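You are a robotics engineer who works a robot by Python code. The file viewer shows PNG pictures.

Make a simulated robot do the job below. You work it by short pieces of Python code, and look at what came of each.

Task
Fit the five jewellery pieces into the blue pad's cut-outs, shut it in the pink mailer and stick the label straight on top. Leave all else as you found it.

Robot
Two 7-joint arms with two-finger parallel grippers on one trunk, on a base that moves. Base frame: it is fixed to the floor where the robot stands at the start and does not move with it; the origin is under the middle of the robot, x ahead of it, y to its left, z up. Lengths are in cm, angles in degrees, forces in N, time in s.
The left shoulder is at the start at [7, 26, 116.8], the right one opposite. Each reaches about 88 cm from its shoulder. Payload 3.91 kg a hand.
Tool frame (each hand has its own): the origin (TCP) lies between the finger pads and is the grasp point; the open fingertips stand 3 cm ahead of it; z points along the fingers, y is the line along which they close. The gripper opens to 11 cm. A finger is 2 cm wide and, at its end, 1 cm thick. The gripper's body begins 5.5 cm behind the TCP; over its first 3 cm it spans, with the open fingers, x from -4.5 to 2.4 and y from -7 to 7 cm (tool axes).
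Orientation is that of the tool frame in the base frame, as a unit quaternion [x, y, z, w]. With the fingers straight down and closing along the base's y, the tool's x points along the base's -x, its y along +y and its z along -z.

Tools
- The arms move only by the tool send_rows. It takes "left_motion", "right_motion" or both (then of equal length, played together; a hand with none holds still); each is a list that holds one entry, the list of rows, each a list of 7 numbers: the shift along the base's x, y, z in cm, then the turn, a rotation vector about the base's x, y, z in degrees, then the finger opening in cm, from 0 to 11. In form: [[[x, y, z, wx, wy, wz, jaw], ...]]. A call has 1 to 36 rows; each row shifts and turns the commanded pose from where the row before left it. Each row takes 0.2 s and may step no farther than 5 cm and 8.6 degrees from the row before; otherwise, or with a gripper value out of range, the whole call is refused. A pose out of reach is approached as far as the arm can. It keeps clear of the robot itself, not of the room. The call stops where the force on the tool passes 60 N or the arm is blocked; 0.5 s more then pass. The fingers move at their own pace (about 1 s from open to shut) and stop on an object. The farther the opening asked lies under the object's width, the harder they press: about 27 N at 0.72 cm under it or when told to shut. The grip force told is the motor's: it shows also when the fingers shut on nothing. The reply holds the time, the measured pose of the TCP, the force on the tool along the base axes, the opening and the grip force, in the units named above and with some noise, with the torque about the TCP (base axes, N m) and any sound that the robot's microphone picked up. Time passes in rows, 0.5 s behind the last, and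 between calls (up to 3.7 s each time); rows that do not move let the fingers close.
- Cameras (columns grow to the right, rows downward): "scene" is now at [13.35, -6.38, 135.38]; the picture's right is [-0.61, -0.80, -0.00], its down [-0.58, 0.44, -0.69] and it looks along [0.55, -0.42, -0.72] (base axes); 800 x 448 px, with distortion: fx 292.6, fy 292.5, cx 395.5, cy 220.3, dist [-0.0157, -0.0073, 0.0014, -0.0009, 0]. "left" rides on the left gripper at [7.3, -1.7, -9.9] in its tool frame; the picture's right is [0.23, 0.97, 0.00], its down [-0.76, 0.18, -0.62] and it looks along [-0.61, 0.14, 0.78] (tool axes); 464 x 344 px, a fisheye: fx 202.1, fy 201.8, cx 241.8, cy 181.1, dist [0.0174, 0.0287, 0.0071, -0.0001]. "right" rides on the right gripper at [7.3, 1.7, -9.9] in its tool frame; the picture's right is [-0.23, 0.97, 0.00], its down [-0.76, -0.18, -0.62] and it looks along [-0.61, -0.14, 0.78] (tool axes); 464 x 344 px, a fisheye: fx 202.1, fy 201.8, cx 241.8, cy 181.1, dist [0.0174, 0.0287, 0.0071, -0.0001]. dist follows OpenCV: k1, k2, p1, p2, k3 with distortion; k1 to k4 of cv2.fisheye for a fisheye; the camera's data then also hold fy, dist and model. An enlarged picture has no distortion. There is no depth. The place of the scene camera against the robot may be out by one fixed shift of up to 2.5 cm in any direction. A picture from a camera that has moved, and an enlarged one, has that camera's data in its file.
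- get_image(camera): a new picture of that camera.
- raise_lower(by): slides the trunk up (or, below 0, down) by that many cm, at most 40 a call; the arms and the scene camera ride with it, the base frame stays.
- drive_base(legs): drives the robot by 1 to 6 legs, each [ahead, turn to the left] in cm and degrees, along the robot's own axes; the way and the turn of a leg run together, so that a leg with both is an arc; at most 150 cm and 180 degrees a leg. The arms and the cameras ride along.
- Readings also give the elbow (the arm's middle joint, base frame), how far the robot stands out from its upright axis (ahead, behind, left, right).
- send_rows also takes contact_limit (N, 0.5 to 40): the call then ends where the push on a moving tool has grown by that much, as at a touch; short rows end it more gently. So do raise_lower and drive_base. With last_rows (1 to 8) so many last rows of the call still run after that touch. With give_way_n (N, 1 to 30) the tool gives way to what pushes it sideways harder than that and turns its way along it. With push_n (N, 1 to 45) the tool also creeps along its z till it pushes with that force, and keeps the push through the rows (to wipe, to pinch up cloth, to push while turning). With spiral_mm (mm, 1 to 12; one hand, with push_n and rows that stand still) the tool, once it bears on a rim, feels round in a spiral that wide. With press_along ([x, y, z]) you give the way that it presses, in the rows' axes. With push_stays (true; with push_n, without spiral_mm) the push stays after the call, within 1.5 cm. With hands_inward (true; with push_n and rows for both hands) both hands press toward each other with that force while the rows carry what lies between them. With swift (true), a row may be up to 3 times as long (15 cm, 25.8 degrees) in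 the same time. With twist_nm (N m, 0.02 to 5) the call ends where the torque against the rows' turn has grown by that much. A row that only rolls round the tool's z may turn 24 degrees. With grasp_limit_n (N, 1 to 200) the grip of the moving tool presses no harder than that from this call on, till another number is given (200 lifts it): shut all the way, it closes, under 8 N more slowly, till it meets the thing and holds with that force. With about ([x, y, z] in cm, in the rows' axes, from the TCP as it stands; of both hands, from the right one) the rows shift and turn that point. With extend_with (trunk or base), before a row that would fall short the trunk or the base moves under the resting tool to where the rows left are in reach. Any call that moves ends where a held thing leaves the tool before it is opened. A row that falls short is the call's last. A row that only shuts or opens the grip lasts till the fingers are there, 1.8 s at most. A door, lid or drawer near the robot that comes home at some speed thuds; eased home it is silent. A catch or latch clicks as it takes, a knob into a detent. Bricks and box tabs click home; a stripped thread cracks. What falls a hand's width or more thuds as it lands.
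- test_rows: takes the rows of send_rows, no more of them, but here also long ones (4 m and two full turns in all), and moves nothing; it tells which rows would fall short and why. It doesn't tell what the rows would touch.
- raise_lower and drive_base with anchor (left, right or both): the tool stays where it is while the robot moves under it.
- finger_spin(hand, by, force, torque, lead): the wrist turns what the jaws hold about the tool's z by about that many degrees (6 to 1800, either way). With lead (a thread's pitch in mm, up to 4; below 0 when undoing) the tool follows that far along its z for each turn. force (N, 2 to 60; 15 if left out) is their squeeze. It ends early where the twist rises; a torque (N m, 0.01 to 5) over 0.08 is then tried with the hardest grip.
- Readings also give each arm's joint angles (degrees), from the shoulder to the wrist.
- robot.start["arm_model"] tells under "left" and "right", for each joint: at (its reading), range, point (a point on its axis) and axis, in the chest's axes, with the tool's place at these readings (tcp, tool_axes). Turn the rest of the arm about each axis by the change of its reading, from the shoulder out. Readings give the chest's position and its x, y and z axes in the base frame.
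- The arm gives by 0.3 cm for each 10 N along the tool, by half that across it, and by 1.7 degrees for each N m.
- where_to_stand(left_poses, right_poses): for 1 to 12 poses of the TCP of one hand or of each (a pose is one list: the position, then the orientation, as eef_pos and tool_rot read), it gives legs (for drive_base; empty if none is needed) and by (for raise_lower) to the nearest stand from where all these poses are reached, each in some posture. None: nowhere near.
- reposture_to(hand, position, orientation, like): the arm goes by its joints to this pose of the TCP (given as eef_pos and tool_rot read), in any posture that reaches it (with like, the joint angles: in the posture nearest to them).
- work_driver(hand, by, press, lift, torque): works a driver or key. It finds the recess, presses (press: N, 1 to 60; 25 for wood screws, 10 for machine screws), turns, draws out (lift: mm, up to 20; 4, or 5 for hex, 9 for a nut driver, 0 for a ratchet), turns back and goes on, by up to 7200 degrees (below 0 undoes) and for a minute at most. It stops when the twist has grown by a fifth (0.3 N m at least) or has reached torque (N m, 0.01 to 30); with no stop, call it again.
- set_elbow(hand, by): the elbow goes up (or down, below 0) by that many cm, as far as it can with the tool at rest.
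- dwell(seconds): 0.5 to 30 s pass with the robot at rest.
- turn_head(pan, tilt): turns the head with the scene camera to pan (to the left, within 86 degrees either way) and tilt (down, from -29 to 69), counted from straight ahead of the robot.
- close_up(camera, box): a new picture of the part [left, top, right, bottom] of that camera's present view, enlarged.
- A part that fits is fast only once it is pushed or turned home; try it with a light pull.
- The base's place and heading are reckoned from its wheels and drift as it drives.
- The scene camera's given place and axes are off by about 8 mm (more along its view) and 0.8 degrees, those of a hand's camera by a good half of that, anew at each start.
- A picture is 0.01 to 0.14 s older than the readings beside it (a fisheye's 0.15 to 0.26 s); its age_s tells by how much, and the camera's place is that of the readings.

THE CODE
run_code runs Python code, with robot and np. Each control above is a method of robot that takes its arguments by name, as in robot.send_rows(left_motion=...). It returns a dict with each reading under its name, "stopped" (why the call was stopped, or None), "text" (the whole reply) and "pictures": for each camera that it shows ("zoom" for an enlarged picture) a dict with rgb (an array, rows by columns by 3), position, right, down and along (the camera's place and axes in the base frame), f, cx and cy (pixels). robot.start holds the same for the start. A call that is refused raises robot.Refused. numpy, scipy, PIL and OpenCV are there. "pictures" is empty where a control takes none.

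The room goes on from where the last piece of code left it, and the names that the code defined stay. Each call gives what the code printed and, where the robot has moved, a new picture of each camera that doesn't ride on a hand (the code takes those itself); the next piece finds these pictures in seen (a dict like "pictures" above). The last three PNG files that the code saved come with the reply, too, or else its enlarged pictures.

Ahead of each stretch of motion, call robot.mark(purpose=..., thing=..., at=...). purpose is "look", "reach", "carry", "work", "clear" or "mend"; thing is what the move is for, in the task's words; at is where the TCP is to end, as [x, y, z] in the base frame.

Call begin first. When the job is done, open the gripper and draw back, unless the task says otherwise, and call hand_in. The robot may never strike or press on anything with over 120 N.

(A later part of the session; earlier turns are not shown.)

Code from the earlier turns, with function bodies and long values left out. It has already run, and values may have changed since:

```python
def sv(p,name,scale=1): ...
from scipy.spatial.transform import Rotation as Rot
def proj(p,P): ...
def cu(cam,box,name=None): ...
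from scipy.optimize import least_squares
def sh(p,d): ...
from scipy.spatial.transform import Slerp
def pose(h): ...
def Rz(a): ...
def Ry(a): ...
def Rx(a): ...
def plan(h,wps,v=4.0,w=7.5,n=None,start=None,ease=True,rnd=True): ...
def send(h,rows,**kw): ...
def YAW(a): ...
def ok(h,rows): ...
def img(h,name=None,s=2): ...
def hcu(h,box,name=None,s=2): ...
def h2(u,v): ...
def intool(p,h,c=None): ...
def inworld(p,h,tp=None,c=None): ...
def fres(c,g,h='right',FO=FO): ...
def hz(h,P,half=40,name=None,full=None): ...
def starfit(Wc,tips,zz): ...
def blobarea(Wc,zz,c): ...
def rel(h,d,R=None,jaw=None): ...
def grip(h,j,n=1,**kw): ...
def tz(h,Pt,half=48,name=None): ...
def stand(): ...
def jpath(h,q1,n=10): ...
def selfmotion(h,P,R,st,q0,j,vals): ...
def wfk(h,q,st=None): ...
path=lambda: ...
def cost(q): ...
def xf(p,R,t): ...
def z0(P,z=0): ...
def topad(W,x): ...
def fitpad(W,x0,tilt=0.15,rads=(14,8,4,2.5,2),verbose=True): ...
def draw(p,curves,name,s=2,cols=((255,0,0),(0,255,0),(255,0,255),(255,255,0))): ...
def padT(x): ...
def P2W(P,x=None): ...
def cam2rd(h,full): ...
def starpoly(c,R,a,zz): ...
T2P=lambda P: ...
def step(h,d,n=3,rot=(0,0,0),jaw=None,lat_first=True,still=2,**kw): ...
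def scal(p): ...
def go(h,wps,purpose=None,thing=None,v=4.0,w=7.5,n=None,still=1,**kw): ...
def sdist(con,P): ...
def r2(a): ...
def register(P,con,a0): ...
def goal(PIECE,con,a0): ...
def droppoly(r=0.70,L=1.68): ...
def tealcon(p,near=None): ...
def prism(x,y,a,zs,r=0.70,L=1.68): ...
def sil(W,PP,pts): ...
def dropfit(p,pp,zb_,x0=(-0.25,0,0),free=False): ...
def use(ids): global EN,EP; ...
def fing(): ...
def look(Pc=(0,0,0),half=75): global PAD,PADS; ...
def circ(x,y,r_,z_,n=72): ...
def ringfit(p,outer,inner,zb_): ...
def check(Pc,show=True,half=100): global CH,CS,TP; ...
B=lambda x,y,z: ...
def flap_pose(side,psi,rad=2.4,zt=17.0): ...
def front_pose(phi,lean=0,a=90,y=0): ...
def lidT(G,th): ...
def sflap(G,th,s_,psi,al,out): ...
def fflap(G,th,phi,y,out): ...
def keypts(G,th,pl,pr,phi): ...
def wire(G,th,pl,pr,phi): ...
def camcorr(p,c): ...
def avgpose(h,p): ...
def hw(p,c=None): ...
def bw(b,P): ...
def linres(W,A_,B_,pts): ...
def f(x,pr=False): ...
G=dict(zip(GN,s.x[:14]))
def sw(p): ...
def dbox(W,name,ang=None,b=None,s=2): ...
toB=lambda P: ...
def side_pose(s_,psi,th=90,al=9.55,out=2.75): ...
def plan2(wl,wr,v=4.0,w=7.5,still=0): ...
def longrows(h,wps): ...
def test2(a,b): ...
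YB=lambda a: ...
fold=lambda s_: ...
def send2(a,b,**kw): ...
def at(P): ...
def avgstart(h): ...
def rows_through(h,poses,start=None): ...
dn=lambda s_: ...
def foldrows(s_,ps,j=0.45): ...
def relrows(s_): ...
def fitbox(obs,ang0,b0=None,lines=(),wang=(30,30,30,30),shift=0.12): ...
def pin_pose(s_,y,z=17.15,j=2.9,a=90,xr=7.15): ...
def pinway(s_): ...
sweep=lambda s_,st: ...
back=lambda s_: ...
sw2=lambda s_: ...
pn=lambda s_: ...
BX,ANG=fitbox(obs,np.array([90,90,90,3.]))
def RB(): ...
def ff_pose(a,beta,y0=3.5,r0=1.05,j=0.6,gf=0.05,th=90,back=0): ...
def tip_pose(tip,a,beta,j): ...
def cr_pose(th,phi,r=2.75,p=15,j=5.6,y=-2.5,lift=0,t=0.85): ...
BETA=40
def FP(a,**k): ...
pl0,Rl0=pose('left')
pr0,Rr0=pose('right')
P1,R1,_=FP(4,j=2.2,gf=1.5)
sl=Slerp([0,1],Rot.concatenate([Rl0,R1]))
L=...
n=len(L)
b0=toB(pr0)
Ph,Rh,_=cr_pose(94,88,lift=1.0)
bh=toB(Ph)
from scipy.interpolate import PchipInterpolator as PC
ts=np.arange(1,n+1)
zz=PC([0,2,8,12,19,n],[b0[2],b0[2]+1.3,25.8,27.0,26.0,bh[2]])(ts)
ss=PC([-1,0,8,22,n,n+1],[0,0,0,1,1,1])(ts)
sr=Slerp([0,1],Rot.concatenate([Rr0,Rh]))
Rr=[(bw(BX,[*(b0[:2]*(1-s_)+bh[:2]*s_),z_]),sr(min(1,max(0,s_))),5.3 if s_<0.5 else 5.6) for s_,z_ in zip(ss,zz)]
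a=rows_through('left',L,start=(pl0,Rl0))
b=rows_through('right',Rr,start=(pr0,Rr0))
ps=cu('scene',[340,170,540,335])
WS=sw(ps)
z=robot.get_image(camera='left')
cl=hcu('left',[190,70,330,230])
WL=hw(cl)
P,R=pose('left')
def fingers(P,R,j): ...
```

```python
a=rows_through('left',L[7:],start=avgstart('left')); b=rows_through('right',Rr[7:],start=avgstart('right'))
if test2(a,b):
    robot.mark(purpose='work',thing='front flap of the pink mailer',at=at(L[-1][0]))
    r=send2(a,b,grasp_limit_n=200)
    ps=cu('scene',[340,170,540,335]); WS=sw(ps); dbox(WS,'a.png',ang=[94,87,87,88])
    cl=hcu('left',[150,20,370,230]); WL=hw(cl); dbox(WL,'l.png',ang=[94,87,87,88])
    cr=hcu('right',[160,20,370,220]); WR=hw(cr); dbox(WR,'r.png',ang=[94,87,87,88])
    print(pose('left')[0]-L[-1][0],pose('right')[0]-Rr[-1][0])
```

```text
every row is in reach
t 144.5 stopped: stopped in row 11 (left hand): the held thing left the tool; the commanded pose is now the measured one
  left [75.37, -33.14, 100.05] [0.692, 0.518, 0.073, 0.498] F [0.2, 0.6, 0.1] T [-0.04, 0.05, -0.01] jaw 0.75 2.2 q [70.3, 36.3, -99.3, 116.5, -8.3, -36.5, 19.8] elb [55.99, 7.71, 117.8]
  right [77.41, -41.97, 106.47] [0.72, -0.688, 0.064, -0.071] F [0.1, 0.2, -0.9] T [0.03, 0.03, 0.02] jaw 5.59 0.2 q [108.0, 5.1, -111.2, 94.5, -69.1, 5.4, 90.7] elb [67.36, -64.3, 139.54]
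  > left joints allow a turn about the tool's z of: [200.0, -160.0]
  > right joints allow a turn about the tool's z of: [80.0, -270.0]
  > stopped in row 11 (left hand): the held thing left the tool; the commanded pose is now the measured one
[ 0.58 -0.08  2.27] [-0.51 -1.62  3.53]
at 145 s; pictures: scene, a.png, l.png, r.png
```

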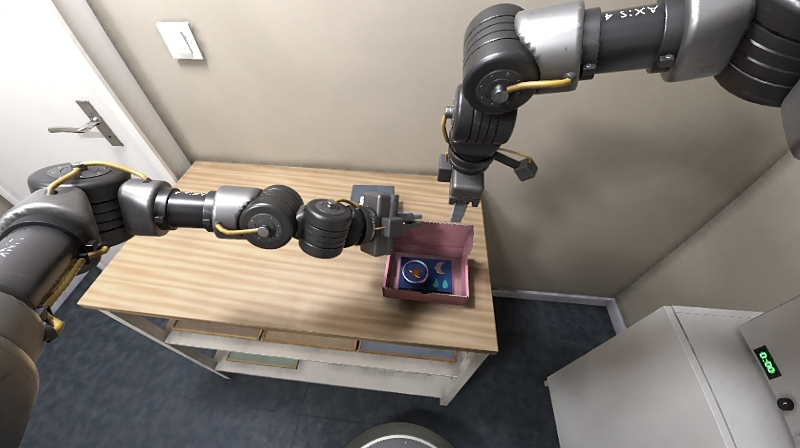

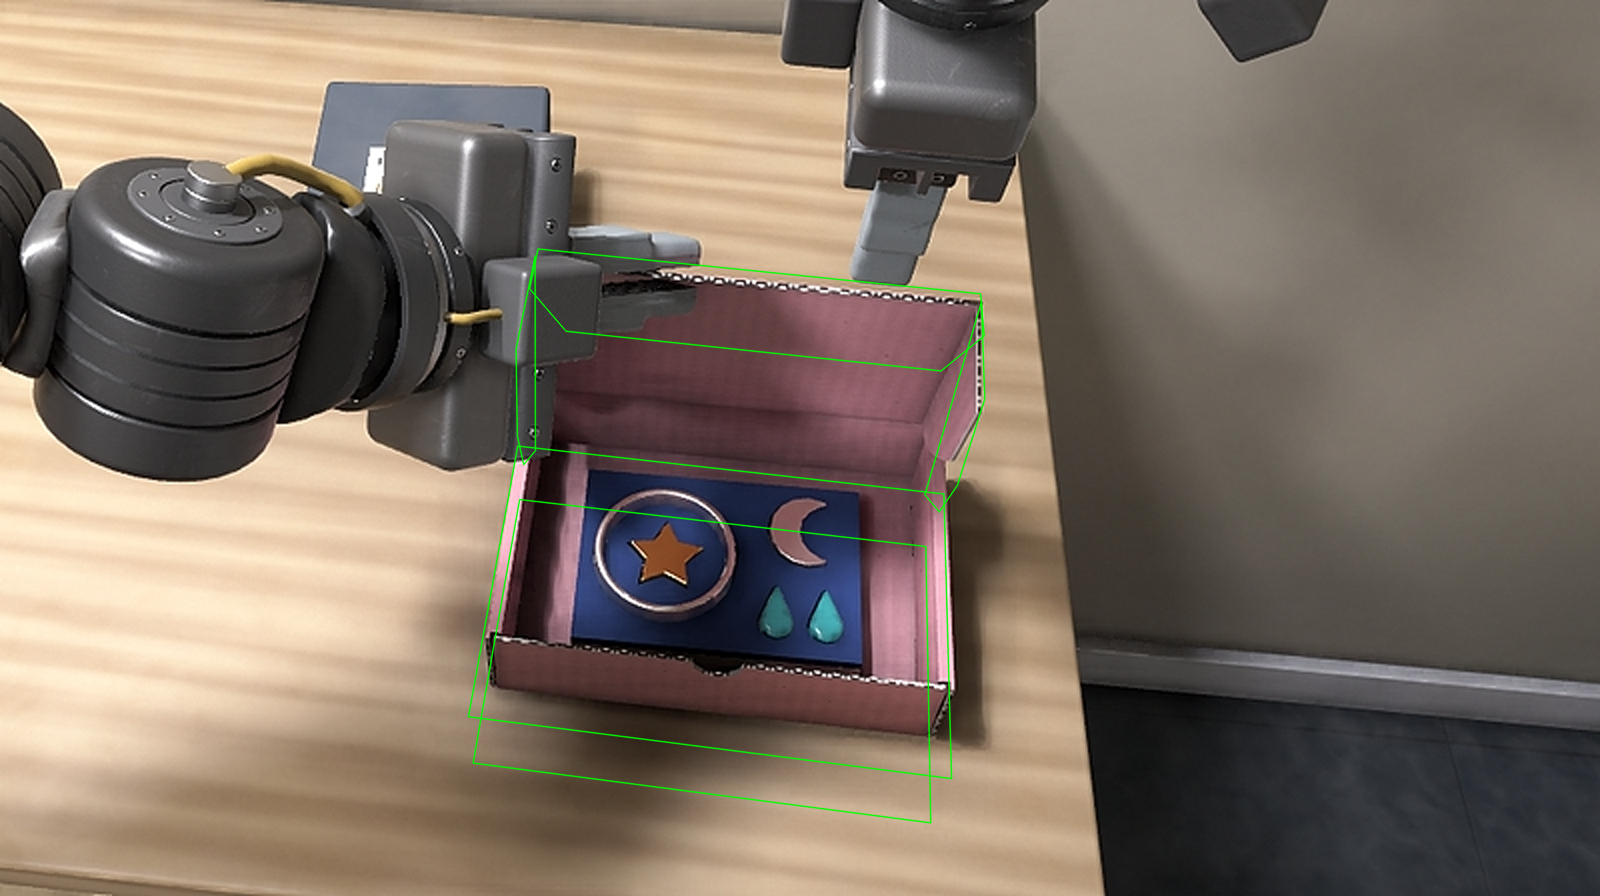

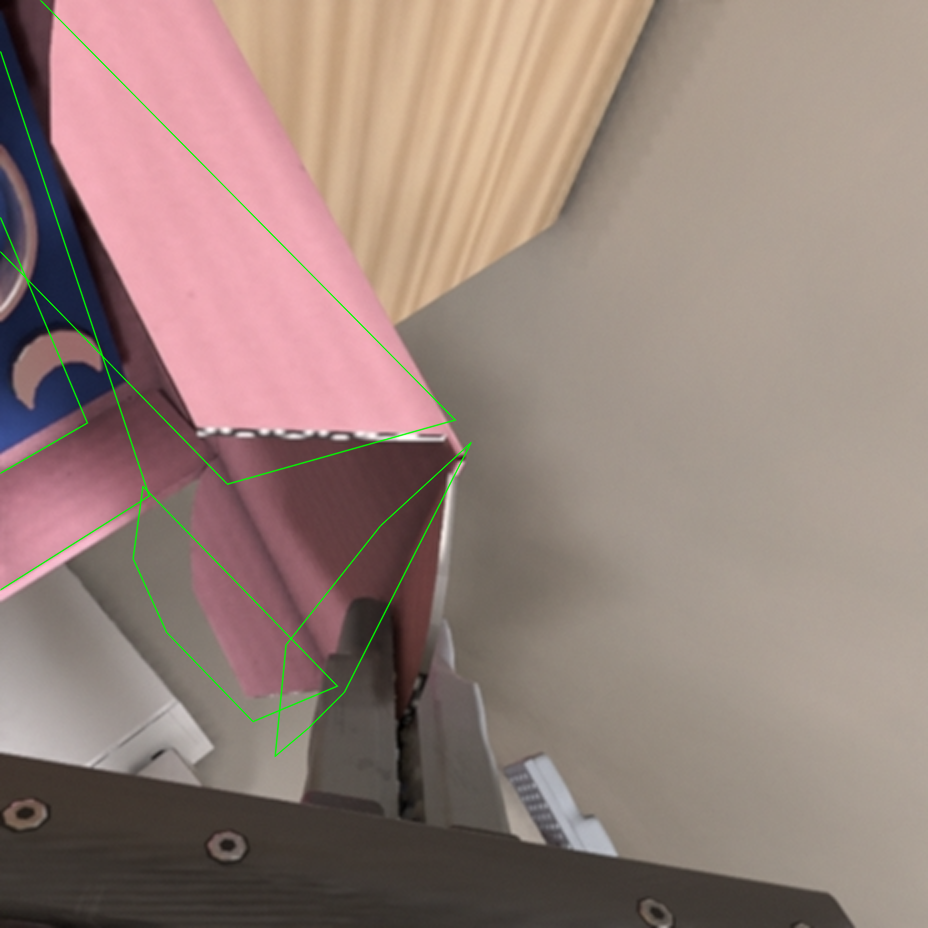

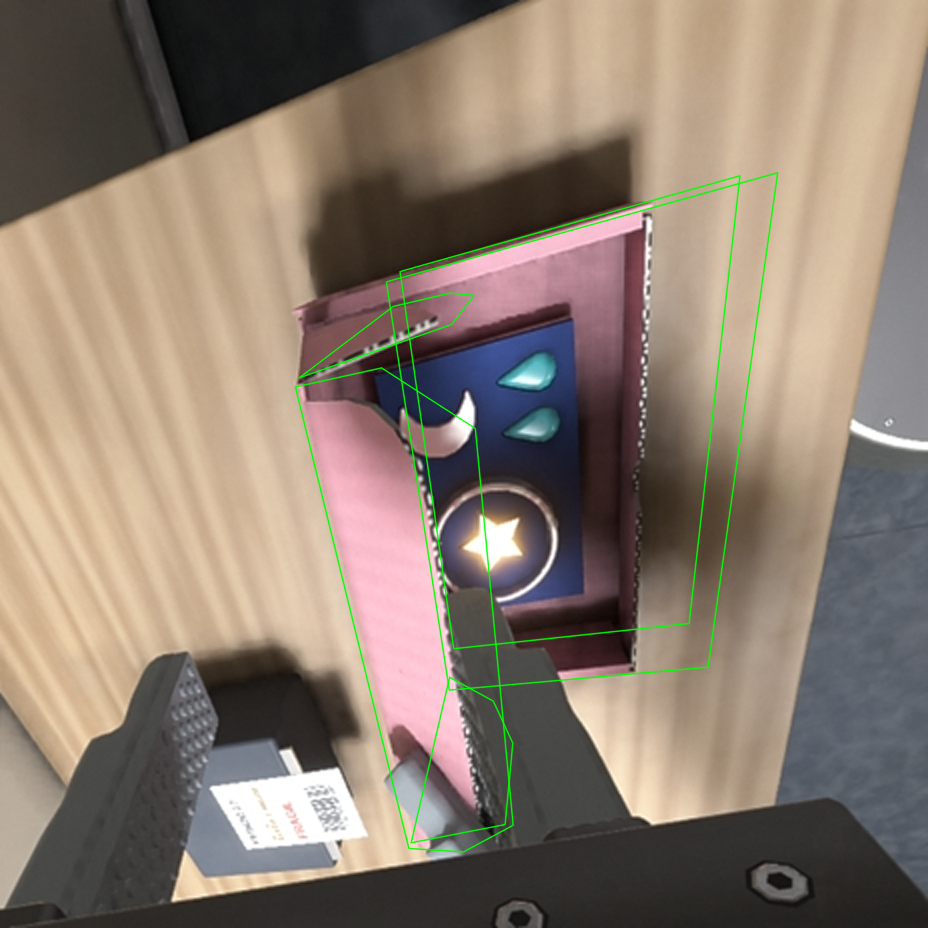

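```python
def fit6(obs,ang0,b0=None,wang=(30,2,2,30),shift=0.1,wz=(1,3,3)):
    b0=BX if b0 is None else b0; n=len(obs)
    def tw(x,P): return bw(x[:3],(Ry(x[8])*Rx(x[9])).apply(P)+[0,0,x[7]])
    def f(x,pr=False):
        K=keypts(G,*x[3:7]); res=[(x[3:7]-ang0)/wang,x[7:10]/wz,x[10:]/shift]
        for i,(W,o) in enumerate(obs):
            W=sh(W,x[10+3*i:13+3*i]); pts={k:v for k,v in o.items() if isinstance(k,str)}
            if pts:
                e=proj(W,tw(x,[K[k] for k in pts]))-[h2(*v) for v in pts.values()]; res.append(e.ravel()/1.5)
                if pr: print(dict(zip(pts,e.round(1).tolist())))
            for k,v in o.items():
                if not isinstance(k,str):
                    e=linres(W,tw(x,K[k[0]]),tw(x,K[k[1]]),v); res.append(e/1.5)
                    if pr: print(k,e)
        return np.concatenate(res)
    s=least_squares(f,np.r_[b0,ang0,np.zeros(3+3*n)],loss='soft_l1'); f(s.x,True); print('box',s.x[:3],'ang',s.x[3:7],'z,pitch,roll',s.x[7:10],'cam',s.x[10:]); return s.x[:3],s.x[3:7]
obs=[(WL,{'tipL':(197,428),'kneeL':(51,141),'rootL':(443,435),'lidL':(456,459),'tipR':(247,697)}),
(WR,{'FRt':(653,203),'BRt':(293,308),'tipR':(438,318),'rootR':(302,379),('ffL','ffR'):[(424,480),(446,590),(463,690)]}),
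(WS,{'FLt':(485,632),'FRt':(956,685),'FRb':(935,736),'FLb':(490,684),('ffL','ffR'):[(720,281),(930,298)]})]
BX2,ANG2=fit6(obs,np.array([78,87,87,38.]),b0=BX+[3.5,0,0])
BX2,ANG2=fit6(obs,np.array([78,87,87,38.]),b0=BX+[3.5,0,0],wz=(.01,.01,.01))
dbox(WS,'a.png',ANG2,BX2);dbox(WL,'l.png',ANG2,BX2);dbox(WR,'r.png',ANG2,BX2)
P,R=pose('left'); print((RB().inv()*R*(Rx(-40)*YAW(90)).inv()).as_rotvec(degrees=True))
```

```text
{'tipL': [-0.8, -0.1], 'kneeL': [-0.0, 0.2], 'rootL': [1.1, -0.3], 'lidL': [-0.2, 0.2], 'tipR': [-0.3, 0.2]}
{'FRt': [0.9, -0.5], 'BRt': [0.2, 0.7], 'tipR': [-0.3, 0.3], 'rootR': [0.0, -0.6]}
('ffL', 'ffR') [ 1.18 -1.02 -1.55]
{'FLt': [0.5, 0.7], 'FRt': [-0.4, -0.0], 'FRb': [-0.0, -1.7], 'FLb': [-0.1, -0.7]}
('ffL', 'ffR') [0.06 1.1 ]
box [ 74.76 -38.07   3.52] ang [76.28 86.56 86.36 31.09] z,pitch,roll [ 0.44 -0.01 -0.05] cam [-0.04  0.02  0.    0.02 -0.03  0.02  0.01  0.01 -0.02]
{'tipL': [-0.3, -0.3], 'kneeL': [-0.2, 0.5], 'rootL': [0.8, -0.6], 'lidL': [-0.5, -0.2], 'tipR': [-0.1, -0.2]}
{'FRt': [-0.1, -0.3], 'BRt': [1.5, 0.4], 'tipR': [-0.6, 0.2], 'rootR': [0.7, -1.6]}
('ffL', 'ffR') [ 0.7  -1.4  -1.83]
{'FLt': [1.1, 1.3], 'FRt': [-0.9, 0.3], 'FRb': [-0.6, -1.5], 'FLb': [0.4, -0.2]}
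('ffL', 'ffR') [0.57 1.58]
box [ 74.79 -38.08   3.58] ang [76.57 86.17 86.62 31.19] z,pitch,roll [ 0. -0.  0.] cam [ 0.01  0.05 -0.38  0.07 -0.06 -0.02 -0.08  0.   -0.14]
[  0.03 -49.86   0.12]
at 145 s; pictures: a.png, l.png, r.png
```

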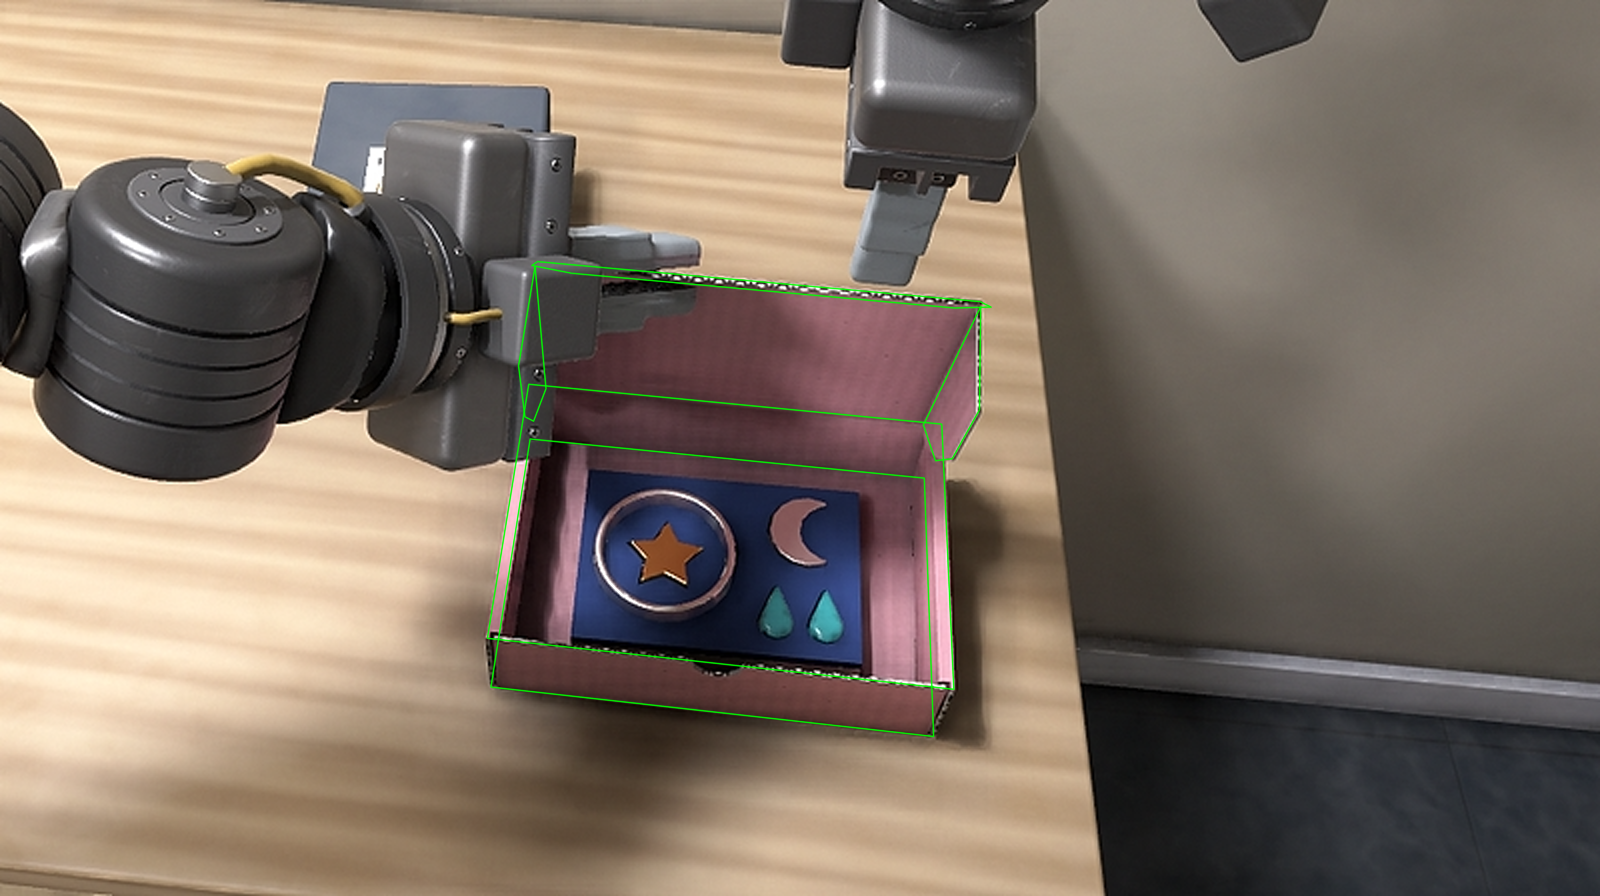

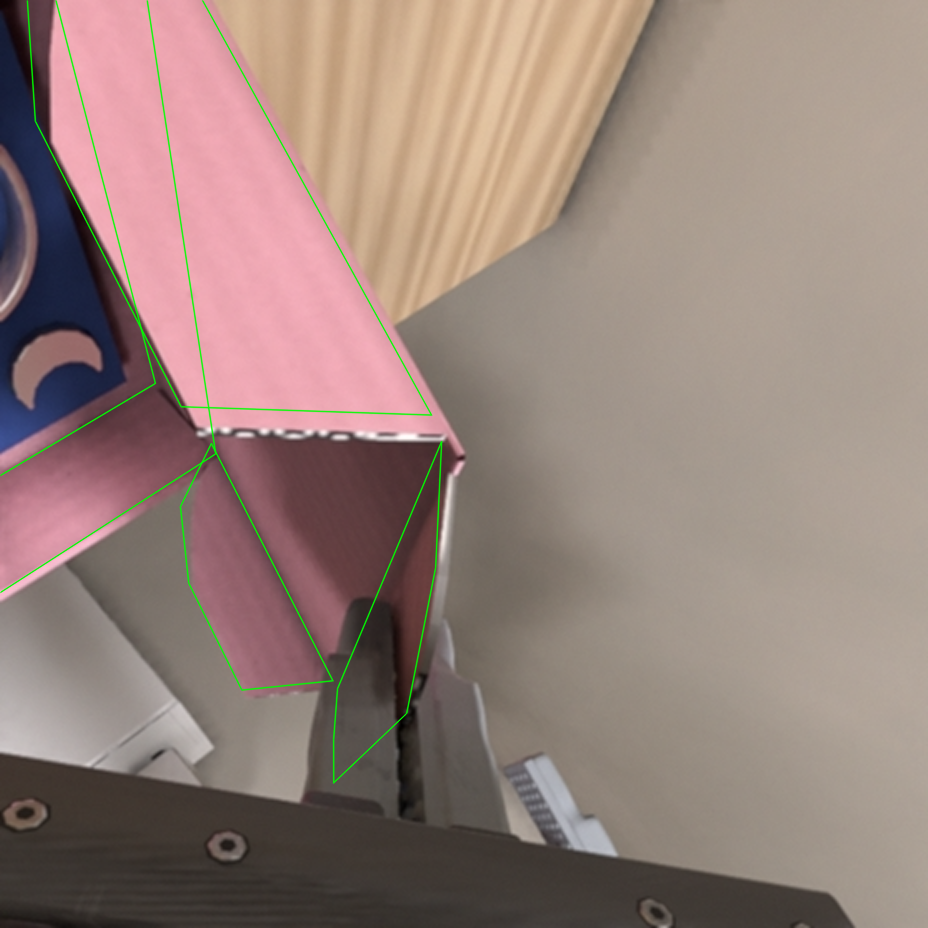

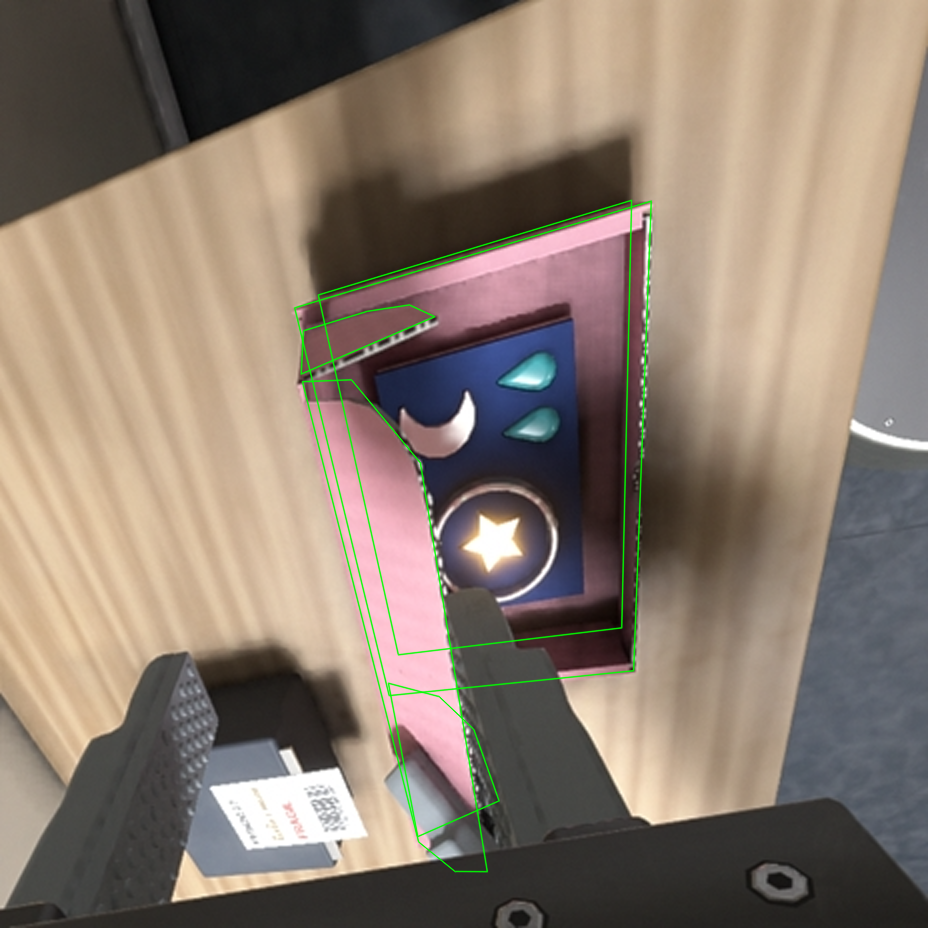

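```python
BX0=BX.copy(); BX=np.array([74.8,-38.08,3.55])
Pl,Rl=avgstart('left')
cre=bw([74.76,-38.07,3.52],fflap(G,76.28,0,3,0)+[0,0,0.44]); print('crease world',cre,'in tool',Rl.inv().apply(cre-Pl),Pl)
def hook_pose(xw,y=-2.6,z=3.2,p=15,j=5.6):
    """rear finger's pad passes x=xw at the wall's top; its tip at height z"""
    Rb=Ry(-p)*YAW(-90); zt=Rb.apply([0,0,1]); c=Ry(-p).apply([1,0,0])
    E=np.array([xw+(4.62-z)*np.tan(np.radians(p)),y,z]); return bw(BX,E-j/2*c-3*zt),RB()*Rb,j
Pr,Rr_=avgstart('right'); print(toB(Pr))
wp=[hook_pose(2.5,y=-3.6,z=22.6),hook_pose(-1.5,y=-3.2,z=16.5),hook_pose(-5.2,z=6.5),hook_pose(-6.1)]
rows=plan('right',wp,v=3.5,start=(Pr,Rr_))
P,R=Pr.copy(),Rr_
for r_ in rows:
    P=P+r_[:3]; R=Rot.from_rotvec(r_[3:6],degrees=True)*R
    print(toB(P+R.apply([0,-3.8,3])).round(1),'body rear',toB(P+R.apply([0,-5.6,-5.5])).round(1),'front tip',toB(P+R.apply([0,3.8,3])).round(1),'rearbox',toB(P+R.apply([-5,0,-9])).round(1))
print('left rear box',toB(Pl+Rl.apply([-5,0,-8])).round(1),toB(Pl+Rl.apply([-5,0,-13])).round(1),'body',toB(Pl+Rl.apply([-2.4,-5.6,-5.5])).round(1),'flap tip',fflap(G,76.3,31,0,4.37))
print(ok('right',rows))
```

```text
crease world [ 78.   -34.87  97.73] in tool [ 0.79 -0.18  3.91] [ 75.34 -33.09 100.13]
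[ 2.25 -4.06 26.52]
[ 4.9 -4.  24. ] body rear [ 4.9 -4.  32.7] front tip [-2.5 -3.9 22.4] rearbox [-1.2  1.  35. ]
[ 1.9 -3.8 23.5] body rear [ 1.7 -3.8 32.1] front tip [-5.5 -3.8 21.7] rearbox [-4.5  1.2 34.3]
[-1.1 -3.6 22.9] body rear [-1.5 -3.6 31.6] front tip [-8.4 -3.6 21. ] rearbox [-7.8  1.4 33.5]
[-2.4 -3.4 20.2] body rear [-2.8 -3.4 28.9] front tip [-9.7 -3.4 18.2] rearbox [-9.2  1.6 30.8]
[-3.5 -3.2 17.3] body rear [-4.  -3.2 26. ] front tip [-10.9  -3.2  15.3] rearbox [-10.3   1.8  27.9]
[-4.  -3.  14.2] body rear [-4.4 -3.  22.9] front tip [-11.3  -3.   12.2] rearbox [-10.8   2.   24.8]
[-4.3 -2.9 11.1] body rear [-4.8 -2.9 19.8] front tip [-11.6  -2.9   9.1] rearbox [-11.1   2.1  21.7]
[-4.6 -2.7  8. ] body rear [-5.1 -2.7 16.7] front tip [-12.   -2.7   6. ] rearbox [-11.4   2.3  18.6]
[-4.7 -2.6  4.9] body rear [-5.2 -2.6 13.5] front tip [-12.1  -2.6   2.9] rearbox [-11.5   2.4  15.5]
[-4.8 -2.6  3.5] body rear [-5.2 -2.6 12.1] front tip [-12.1  -2.6   1.5] rearbox [-11.5   2.4  14.1]
left rear box [-6.3  6.4 26.1] [-9.2  9.6 28.6] body [-7.1  6.7 19.6] flap tip [ 0.36  0.   20.4 ]
True
at 145 s; pictures: scene
```

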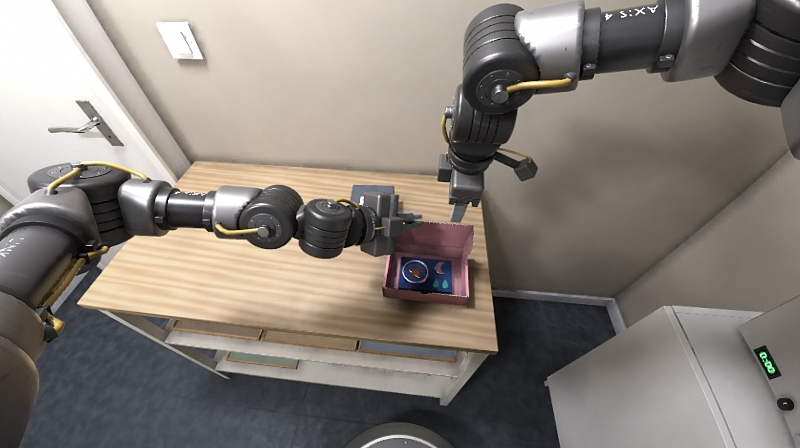

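```python
robot.mark(purpose='mend',thing='pink mailer that slid back',at=at(wp[-1][0]))
r=send('right',rows)
ps=cu('scene',[340,170,540,335]); WS=sw(ps); sv(ps,'a.png',2)
pl=img('left','l.png'); pr=img('right','r.png')
print(pose('right')[0]-wp[-1][0])
```

```text
t 147.0 stopped: None
  right [65.79, -41.11, 85.34] [0.721, -0.68, 0.088, -0.097] F [0.0, -0.1, 0.6] T [0.03, 0.0, -0.04] jaw 5.59 0.1 q [85.5, -3.4, -124.7, 103.3, -61.4, -26.3, 106.7] elb [67.82, -58.87, 124.22]
  > right joints allow a turn about the tool's z of: [70.0, -290.0]
[ 0.01  0.13 -0.03]
at 147 s; pictures: scene, a.png, l.png, r.png
```

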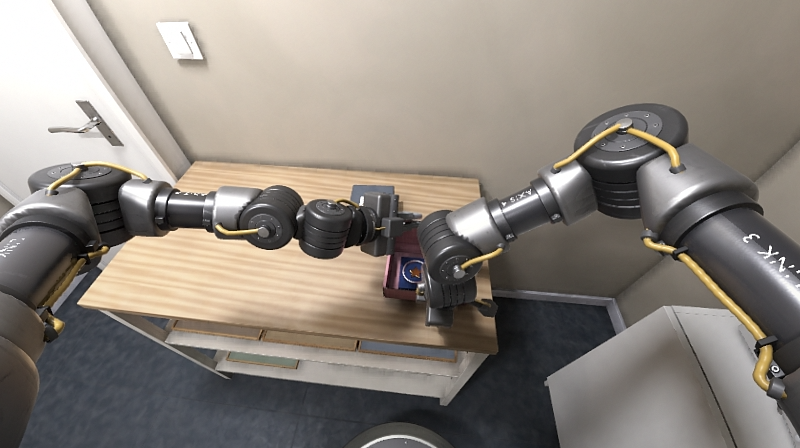

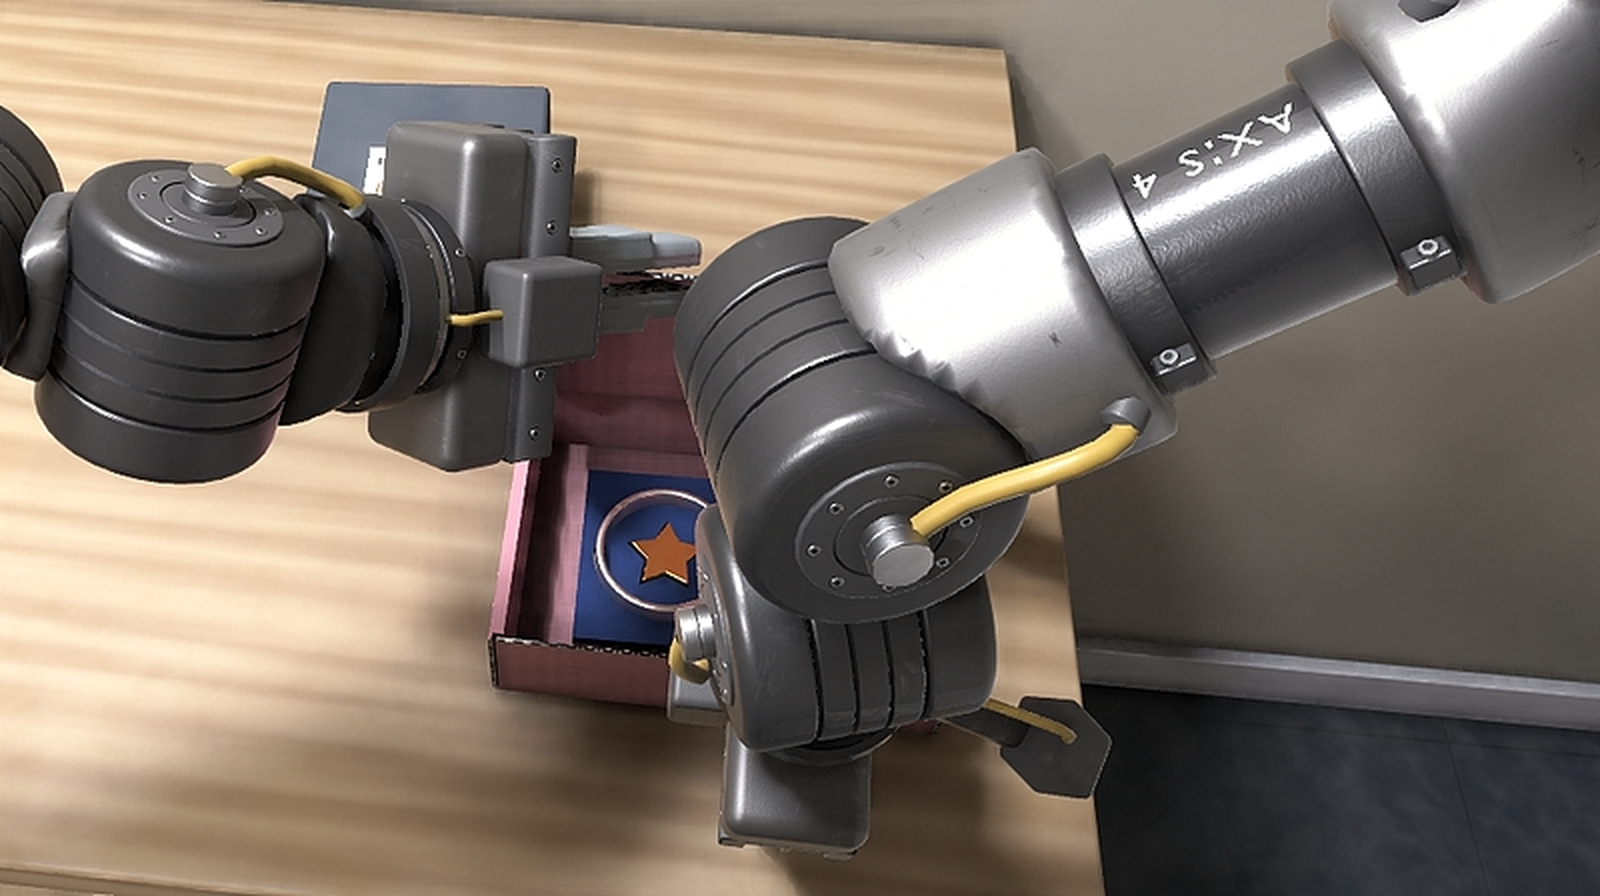

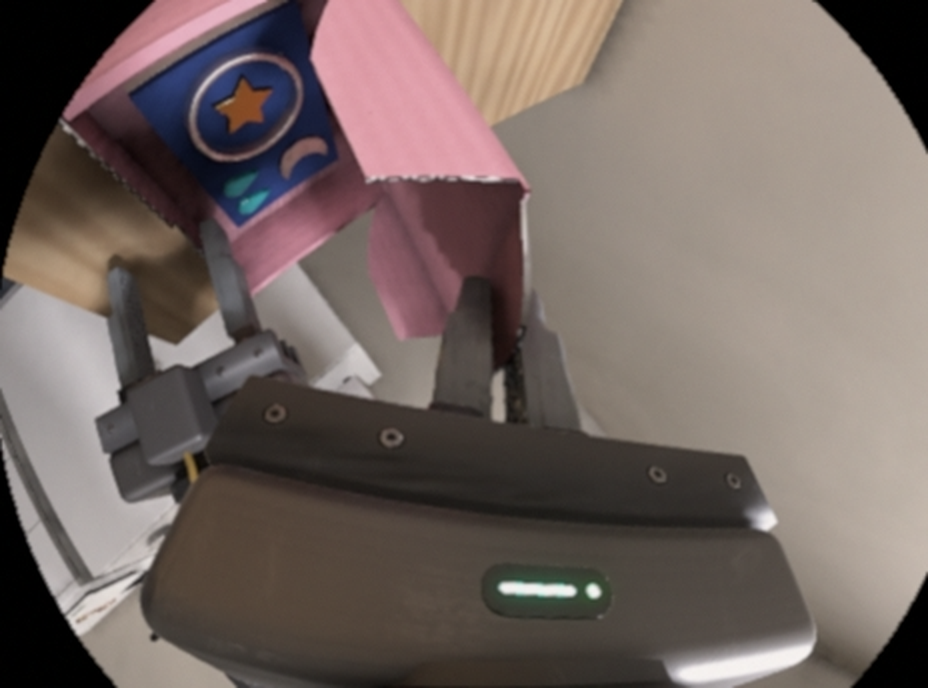

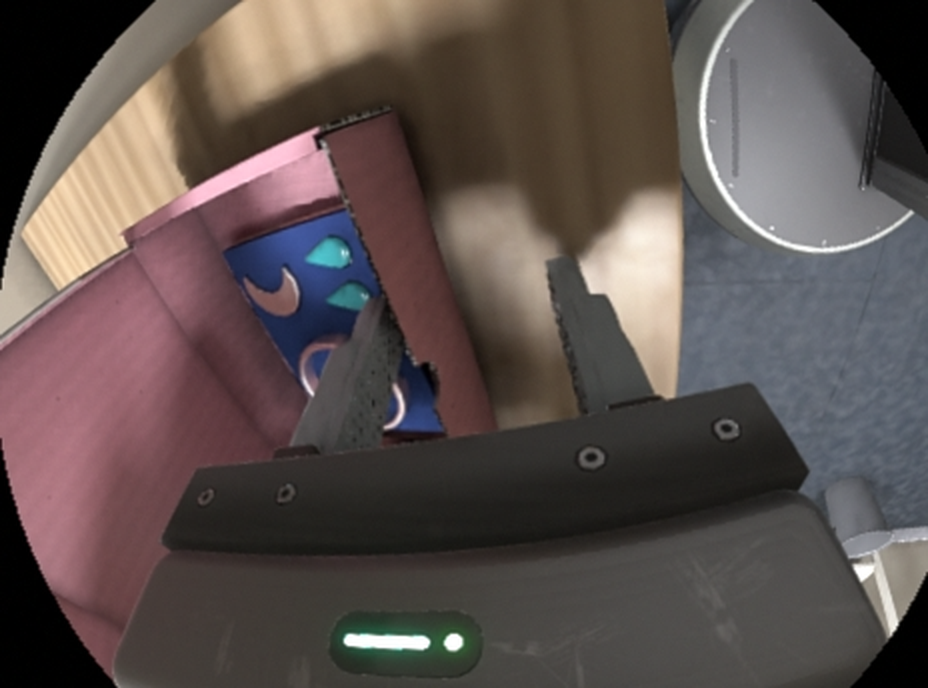

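```python
Pl,Rl=avgstart('left'); Pr,Rr_=avgstart('right')
CT=np.array([0.79,-0.18,3.91]); c0=Pl+Rl.apply(CT); print(c0)
def fold_pose(a,zc):
    R=Rz(2.9)*Ry(-a)*Rx(-40)*YAW(90); return np.array([c0[0],c0[1],zc])-R.apply(CT),R,0.7
ss=np.array([0.04,0.12,0.22,0.33,0.44,0.55,0.66,0.77,0.87,0.95,1.0])
L=[fold_pose(50+40*s_,c0[2]+(97.52-c0[2])*min(1,2*s_)) for s_ in ss]
Rr=[hook_pose(-6.1-4.35*min(1,s_*1.15)) for s_ in ss]
a=rows_through('left',L,start=(Pl,Rl)); b=rows_through('right',Rr,start=(Pr,Rr_))
if test2(a,b):
    robot.mark(purpose='work',thing='front flap of the pink mailer',at=at(L[-1][0]))
    r=send2(a,b)
    ps=cu('scene',[340,170,540,335]); WS=sw(ps); sv(ps,'a.png',2)
    cl=hcu('left',[150,20,370,230],'l.png'); WL=hw(cl)
    cr=hcu('right',[30,30,270,230],'r.png'); WR=hw(cr)
    print(pose('left')[0]-L[-1][0],pose('right')[0]-Rr[-1][0])
```

```text
[ 77.99 -34.86  97.73]
every row is in reach
t 149.6 stopped: None
  left [74.45, -33.04, 97.68] [0.635, 0.314, 0.313, 0.632] F [-0.7, -0.6, 2.3] T [0.03, 0.01, 0.0] jaw 0.72 1.2 q [45.9, 32.9, -100.8, 107.6, 44.6, -18.3, -48.2] elb [49.62, 4.66, 105.3]
  right [61.6, -41.56, 85.47] [0.721, -0.68, 0.088, -0.097] F [1.5, 0.0, 1.1] T [0.01, -0.08, 0.0] jaw 5.62 0.9 q [84.4, -5.5, -124.8, 110.2, -65.8, -30.3, 116.3] elb [67.71, -57.7, 123.63]
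  > left joints allow a turn about the tool's z of: [130.0, -230.0]
  > right joints allow a turn about the tool's z of: [60.0, -290.0]
[ 0.06  0.1  -0.02] [ 0.16 -0.05  0.1 ]
at 150 s; pictures: scene, a.png, l.png, r.png
```

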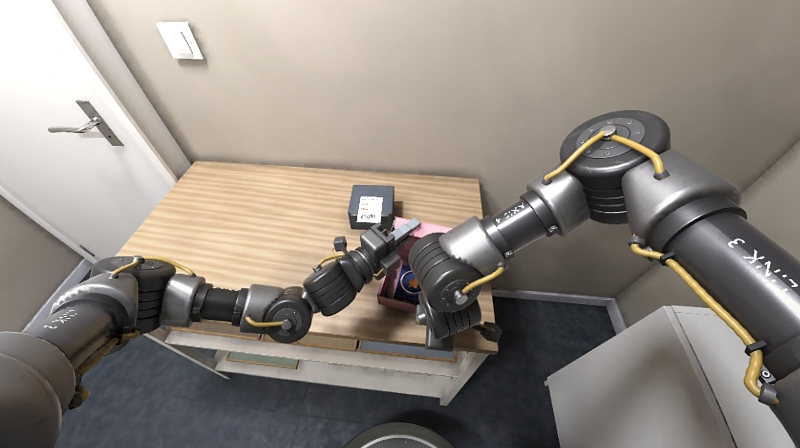

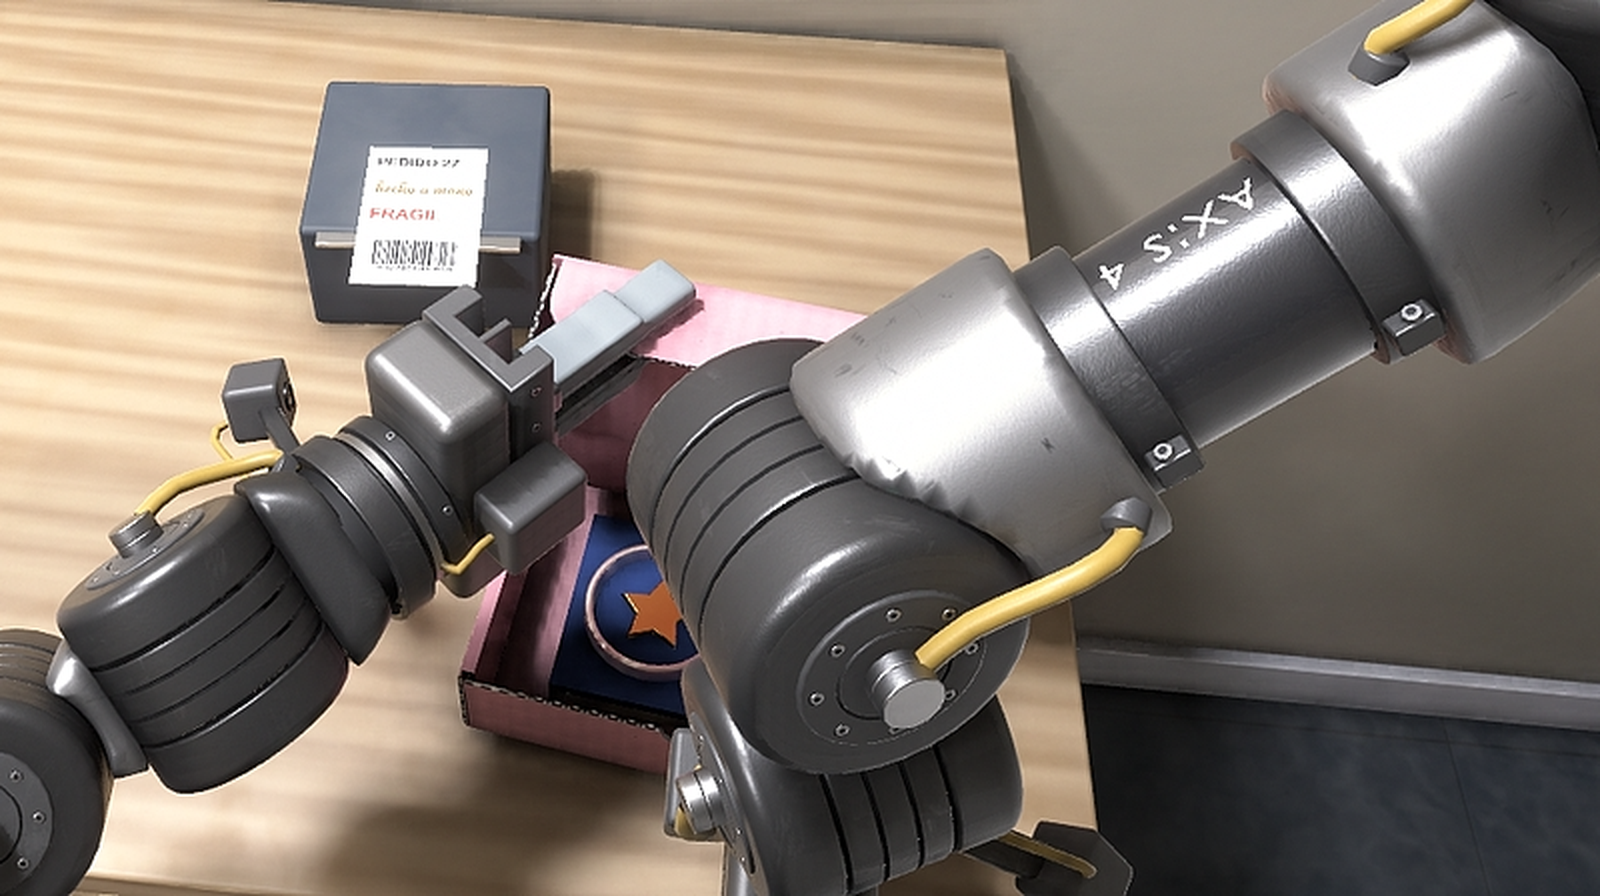

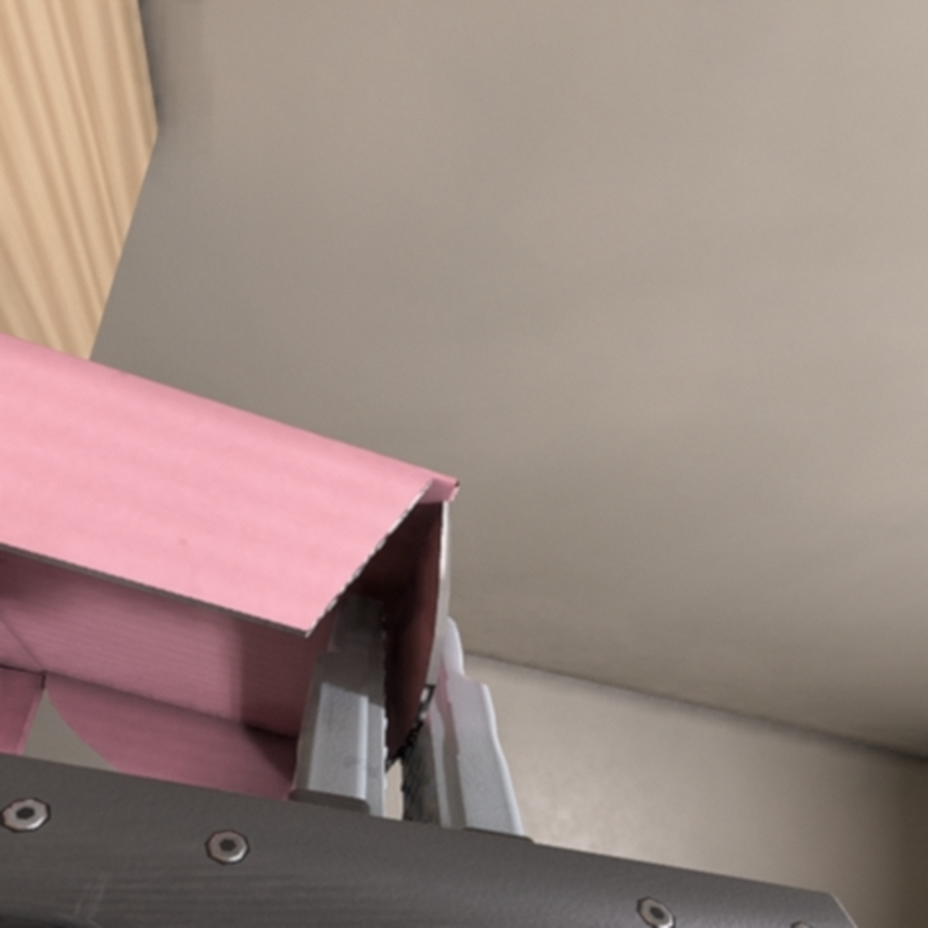

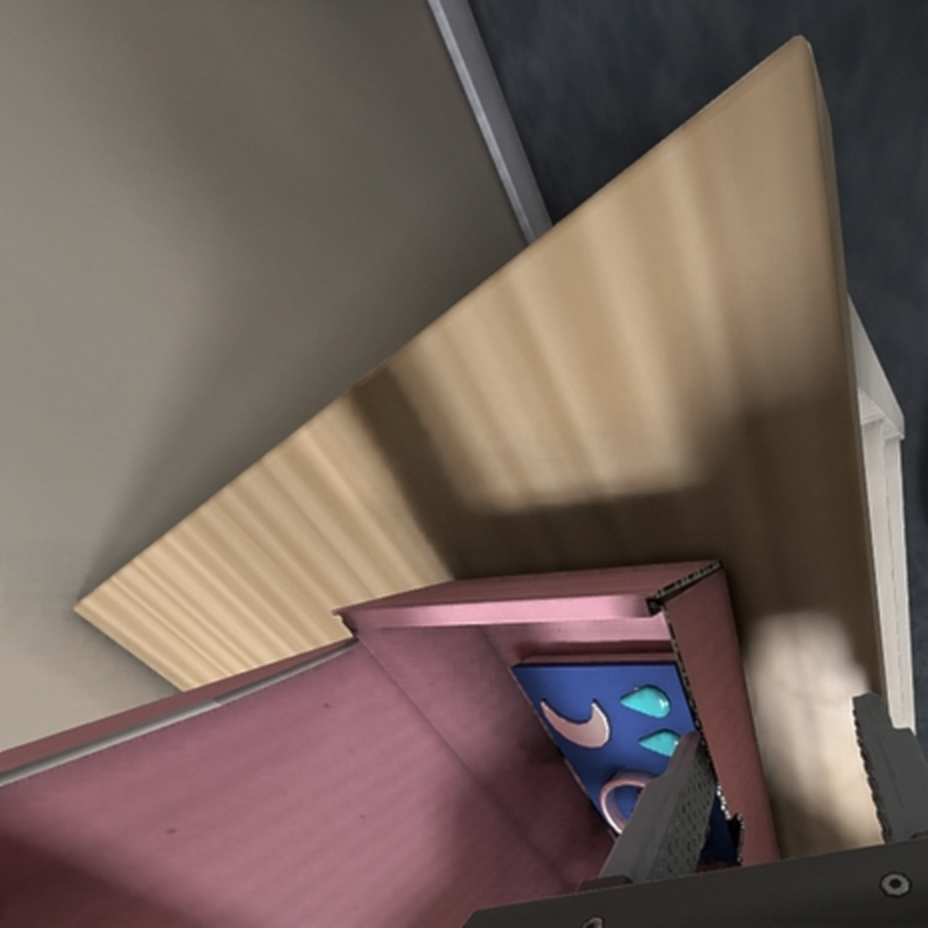

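```python
obs=[(WL,{'tipL':(307,632),'rootL':(430,479),'lidL':(452,484)}),
(WR,{'FRt':(648,597),'FRb':(718,560),'BRt':(331,610),('FRt','FLt'):[(678,650),(698,720)],('FRb','FLb'):[(738,650),(768,810)]}),
(WS,{'FLt':(457,672),'FLb':(463,725),('FLt','FRt'):[(560,699),(670,724)],('ffL','ffR'):[(645,359),(690,368)],('lidL','lidR'):[(620,270),(740,293),(850,315)]})]
BX,ANG=fitbox(obs,np.array([93,86.5,86.5,88.]),b0=np.array([71,-38,-4.]),wang=(30,2,2,30))
dbox(WS,'a.png');dbox(WR,'r.png')
Pl,Rl=avgstart('left'); print('left tip',toB(Pl+Rl.apply([0,0,3])),'corners',toB(Pl+Rl.apply([1,0,3])),toB(Pl+Rl.apply([-1,0,3])),'crease',fflap(G,ANG[0],0,0,0))
labS=cu('scene',[345,180,400,232],'lab.png'); WlabS=sw(labS); sv(labS,'lab.png',2)
```

```text
{'tipL': [-0.4, -0.1], 'rootL': [0.3, -1.4], 'lidL': [-0.1, 1.2]}
{'FRt': [2.5, -1.2], 'FRb': [0.8, -0.1], 'BRt': [0.8, 0.1]}
('FRt', 'FLt') [3.63 2.68]
('FRb', 'FLb') [ 0.32 -0.37]
{'FLt': [0.4, 0.8], 'FLb': [-0.0, -1.8]}
('FLt', 'FRt') [0.01 1.13]
('ffL', 'ffR') [-0.09  0.11]
('lidL', 'lidR') [-0.44  0.06  0.06]
box [ 71.57 -38.18  -4.45] ang [85.73 86.51 86.5  80.84] cam [ 0.02  0.02 -0.07 -0.   -0.   -0.05 -0.02 -0.02 -0.01]
left tip [ 4.9   3.68 17.71] corners [ 5.44  4.52 17.71] [ 4.36  2.84 17.71] crease [ 5.55  0.   17.63]
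at 150 s; pictures: a.png, r.png, lab.png
```

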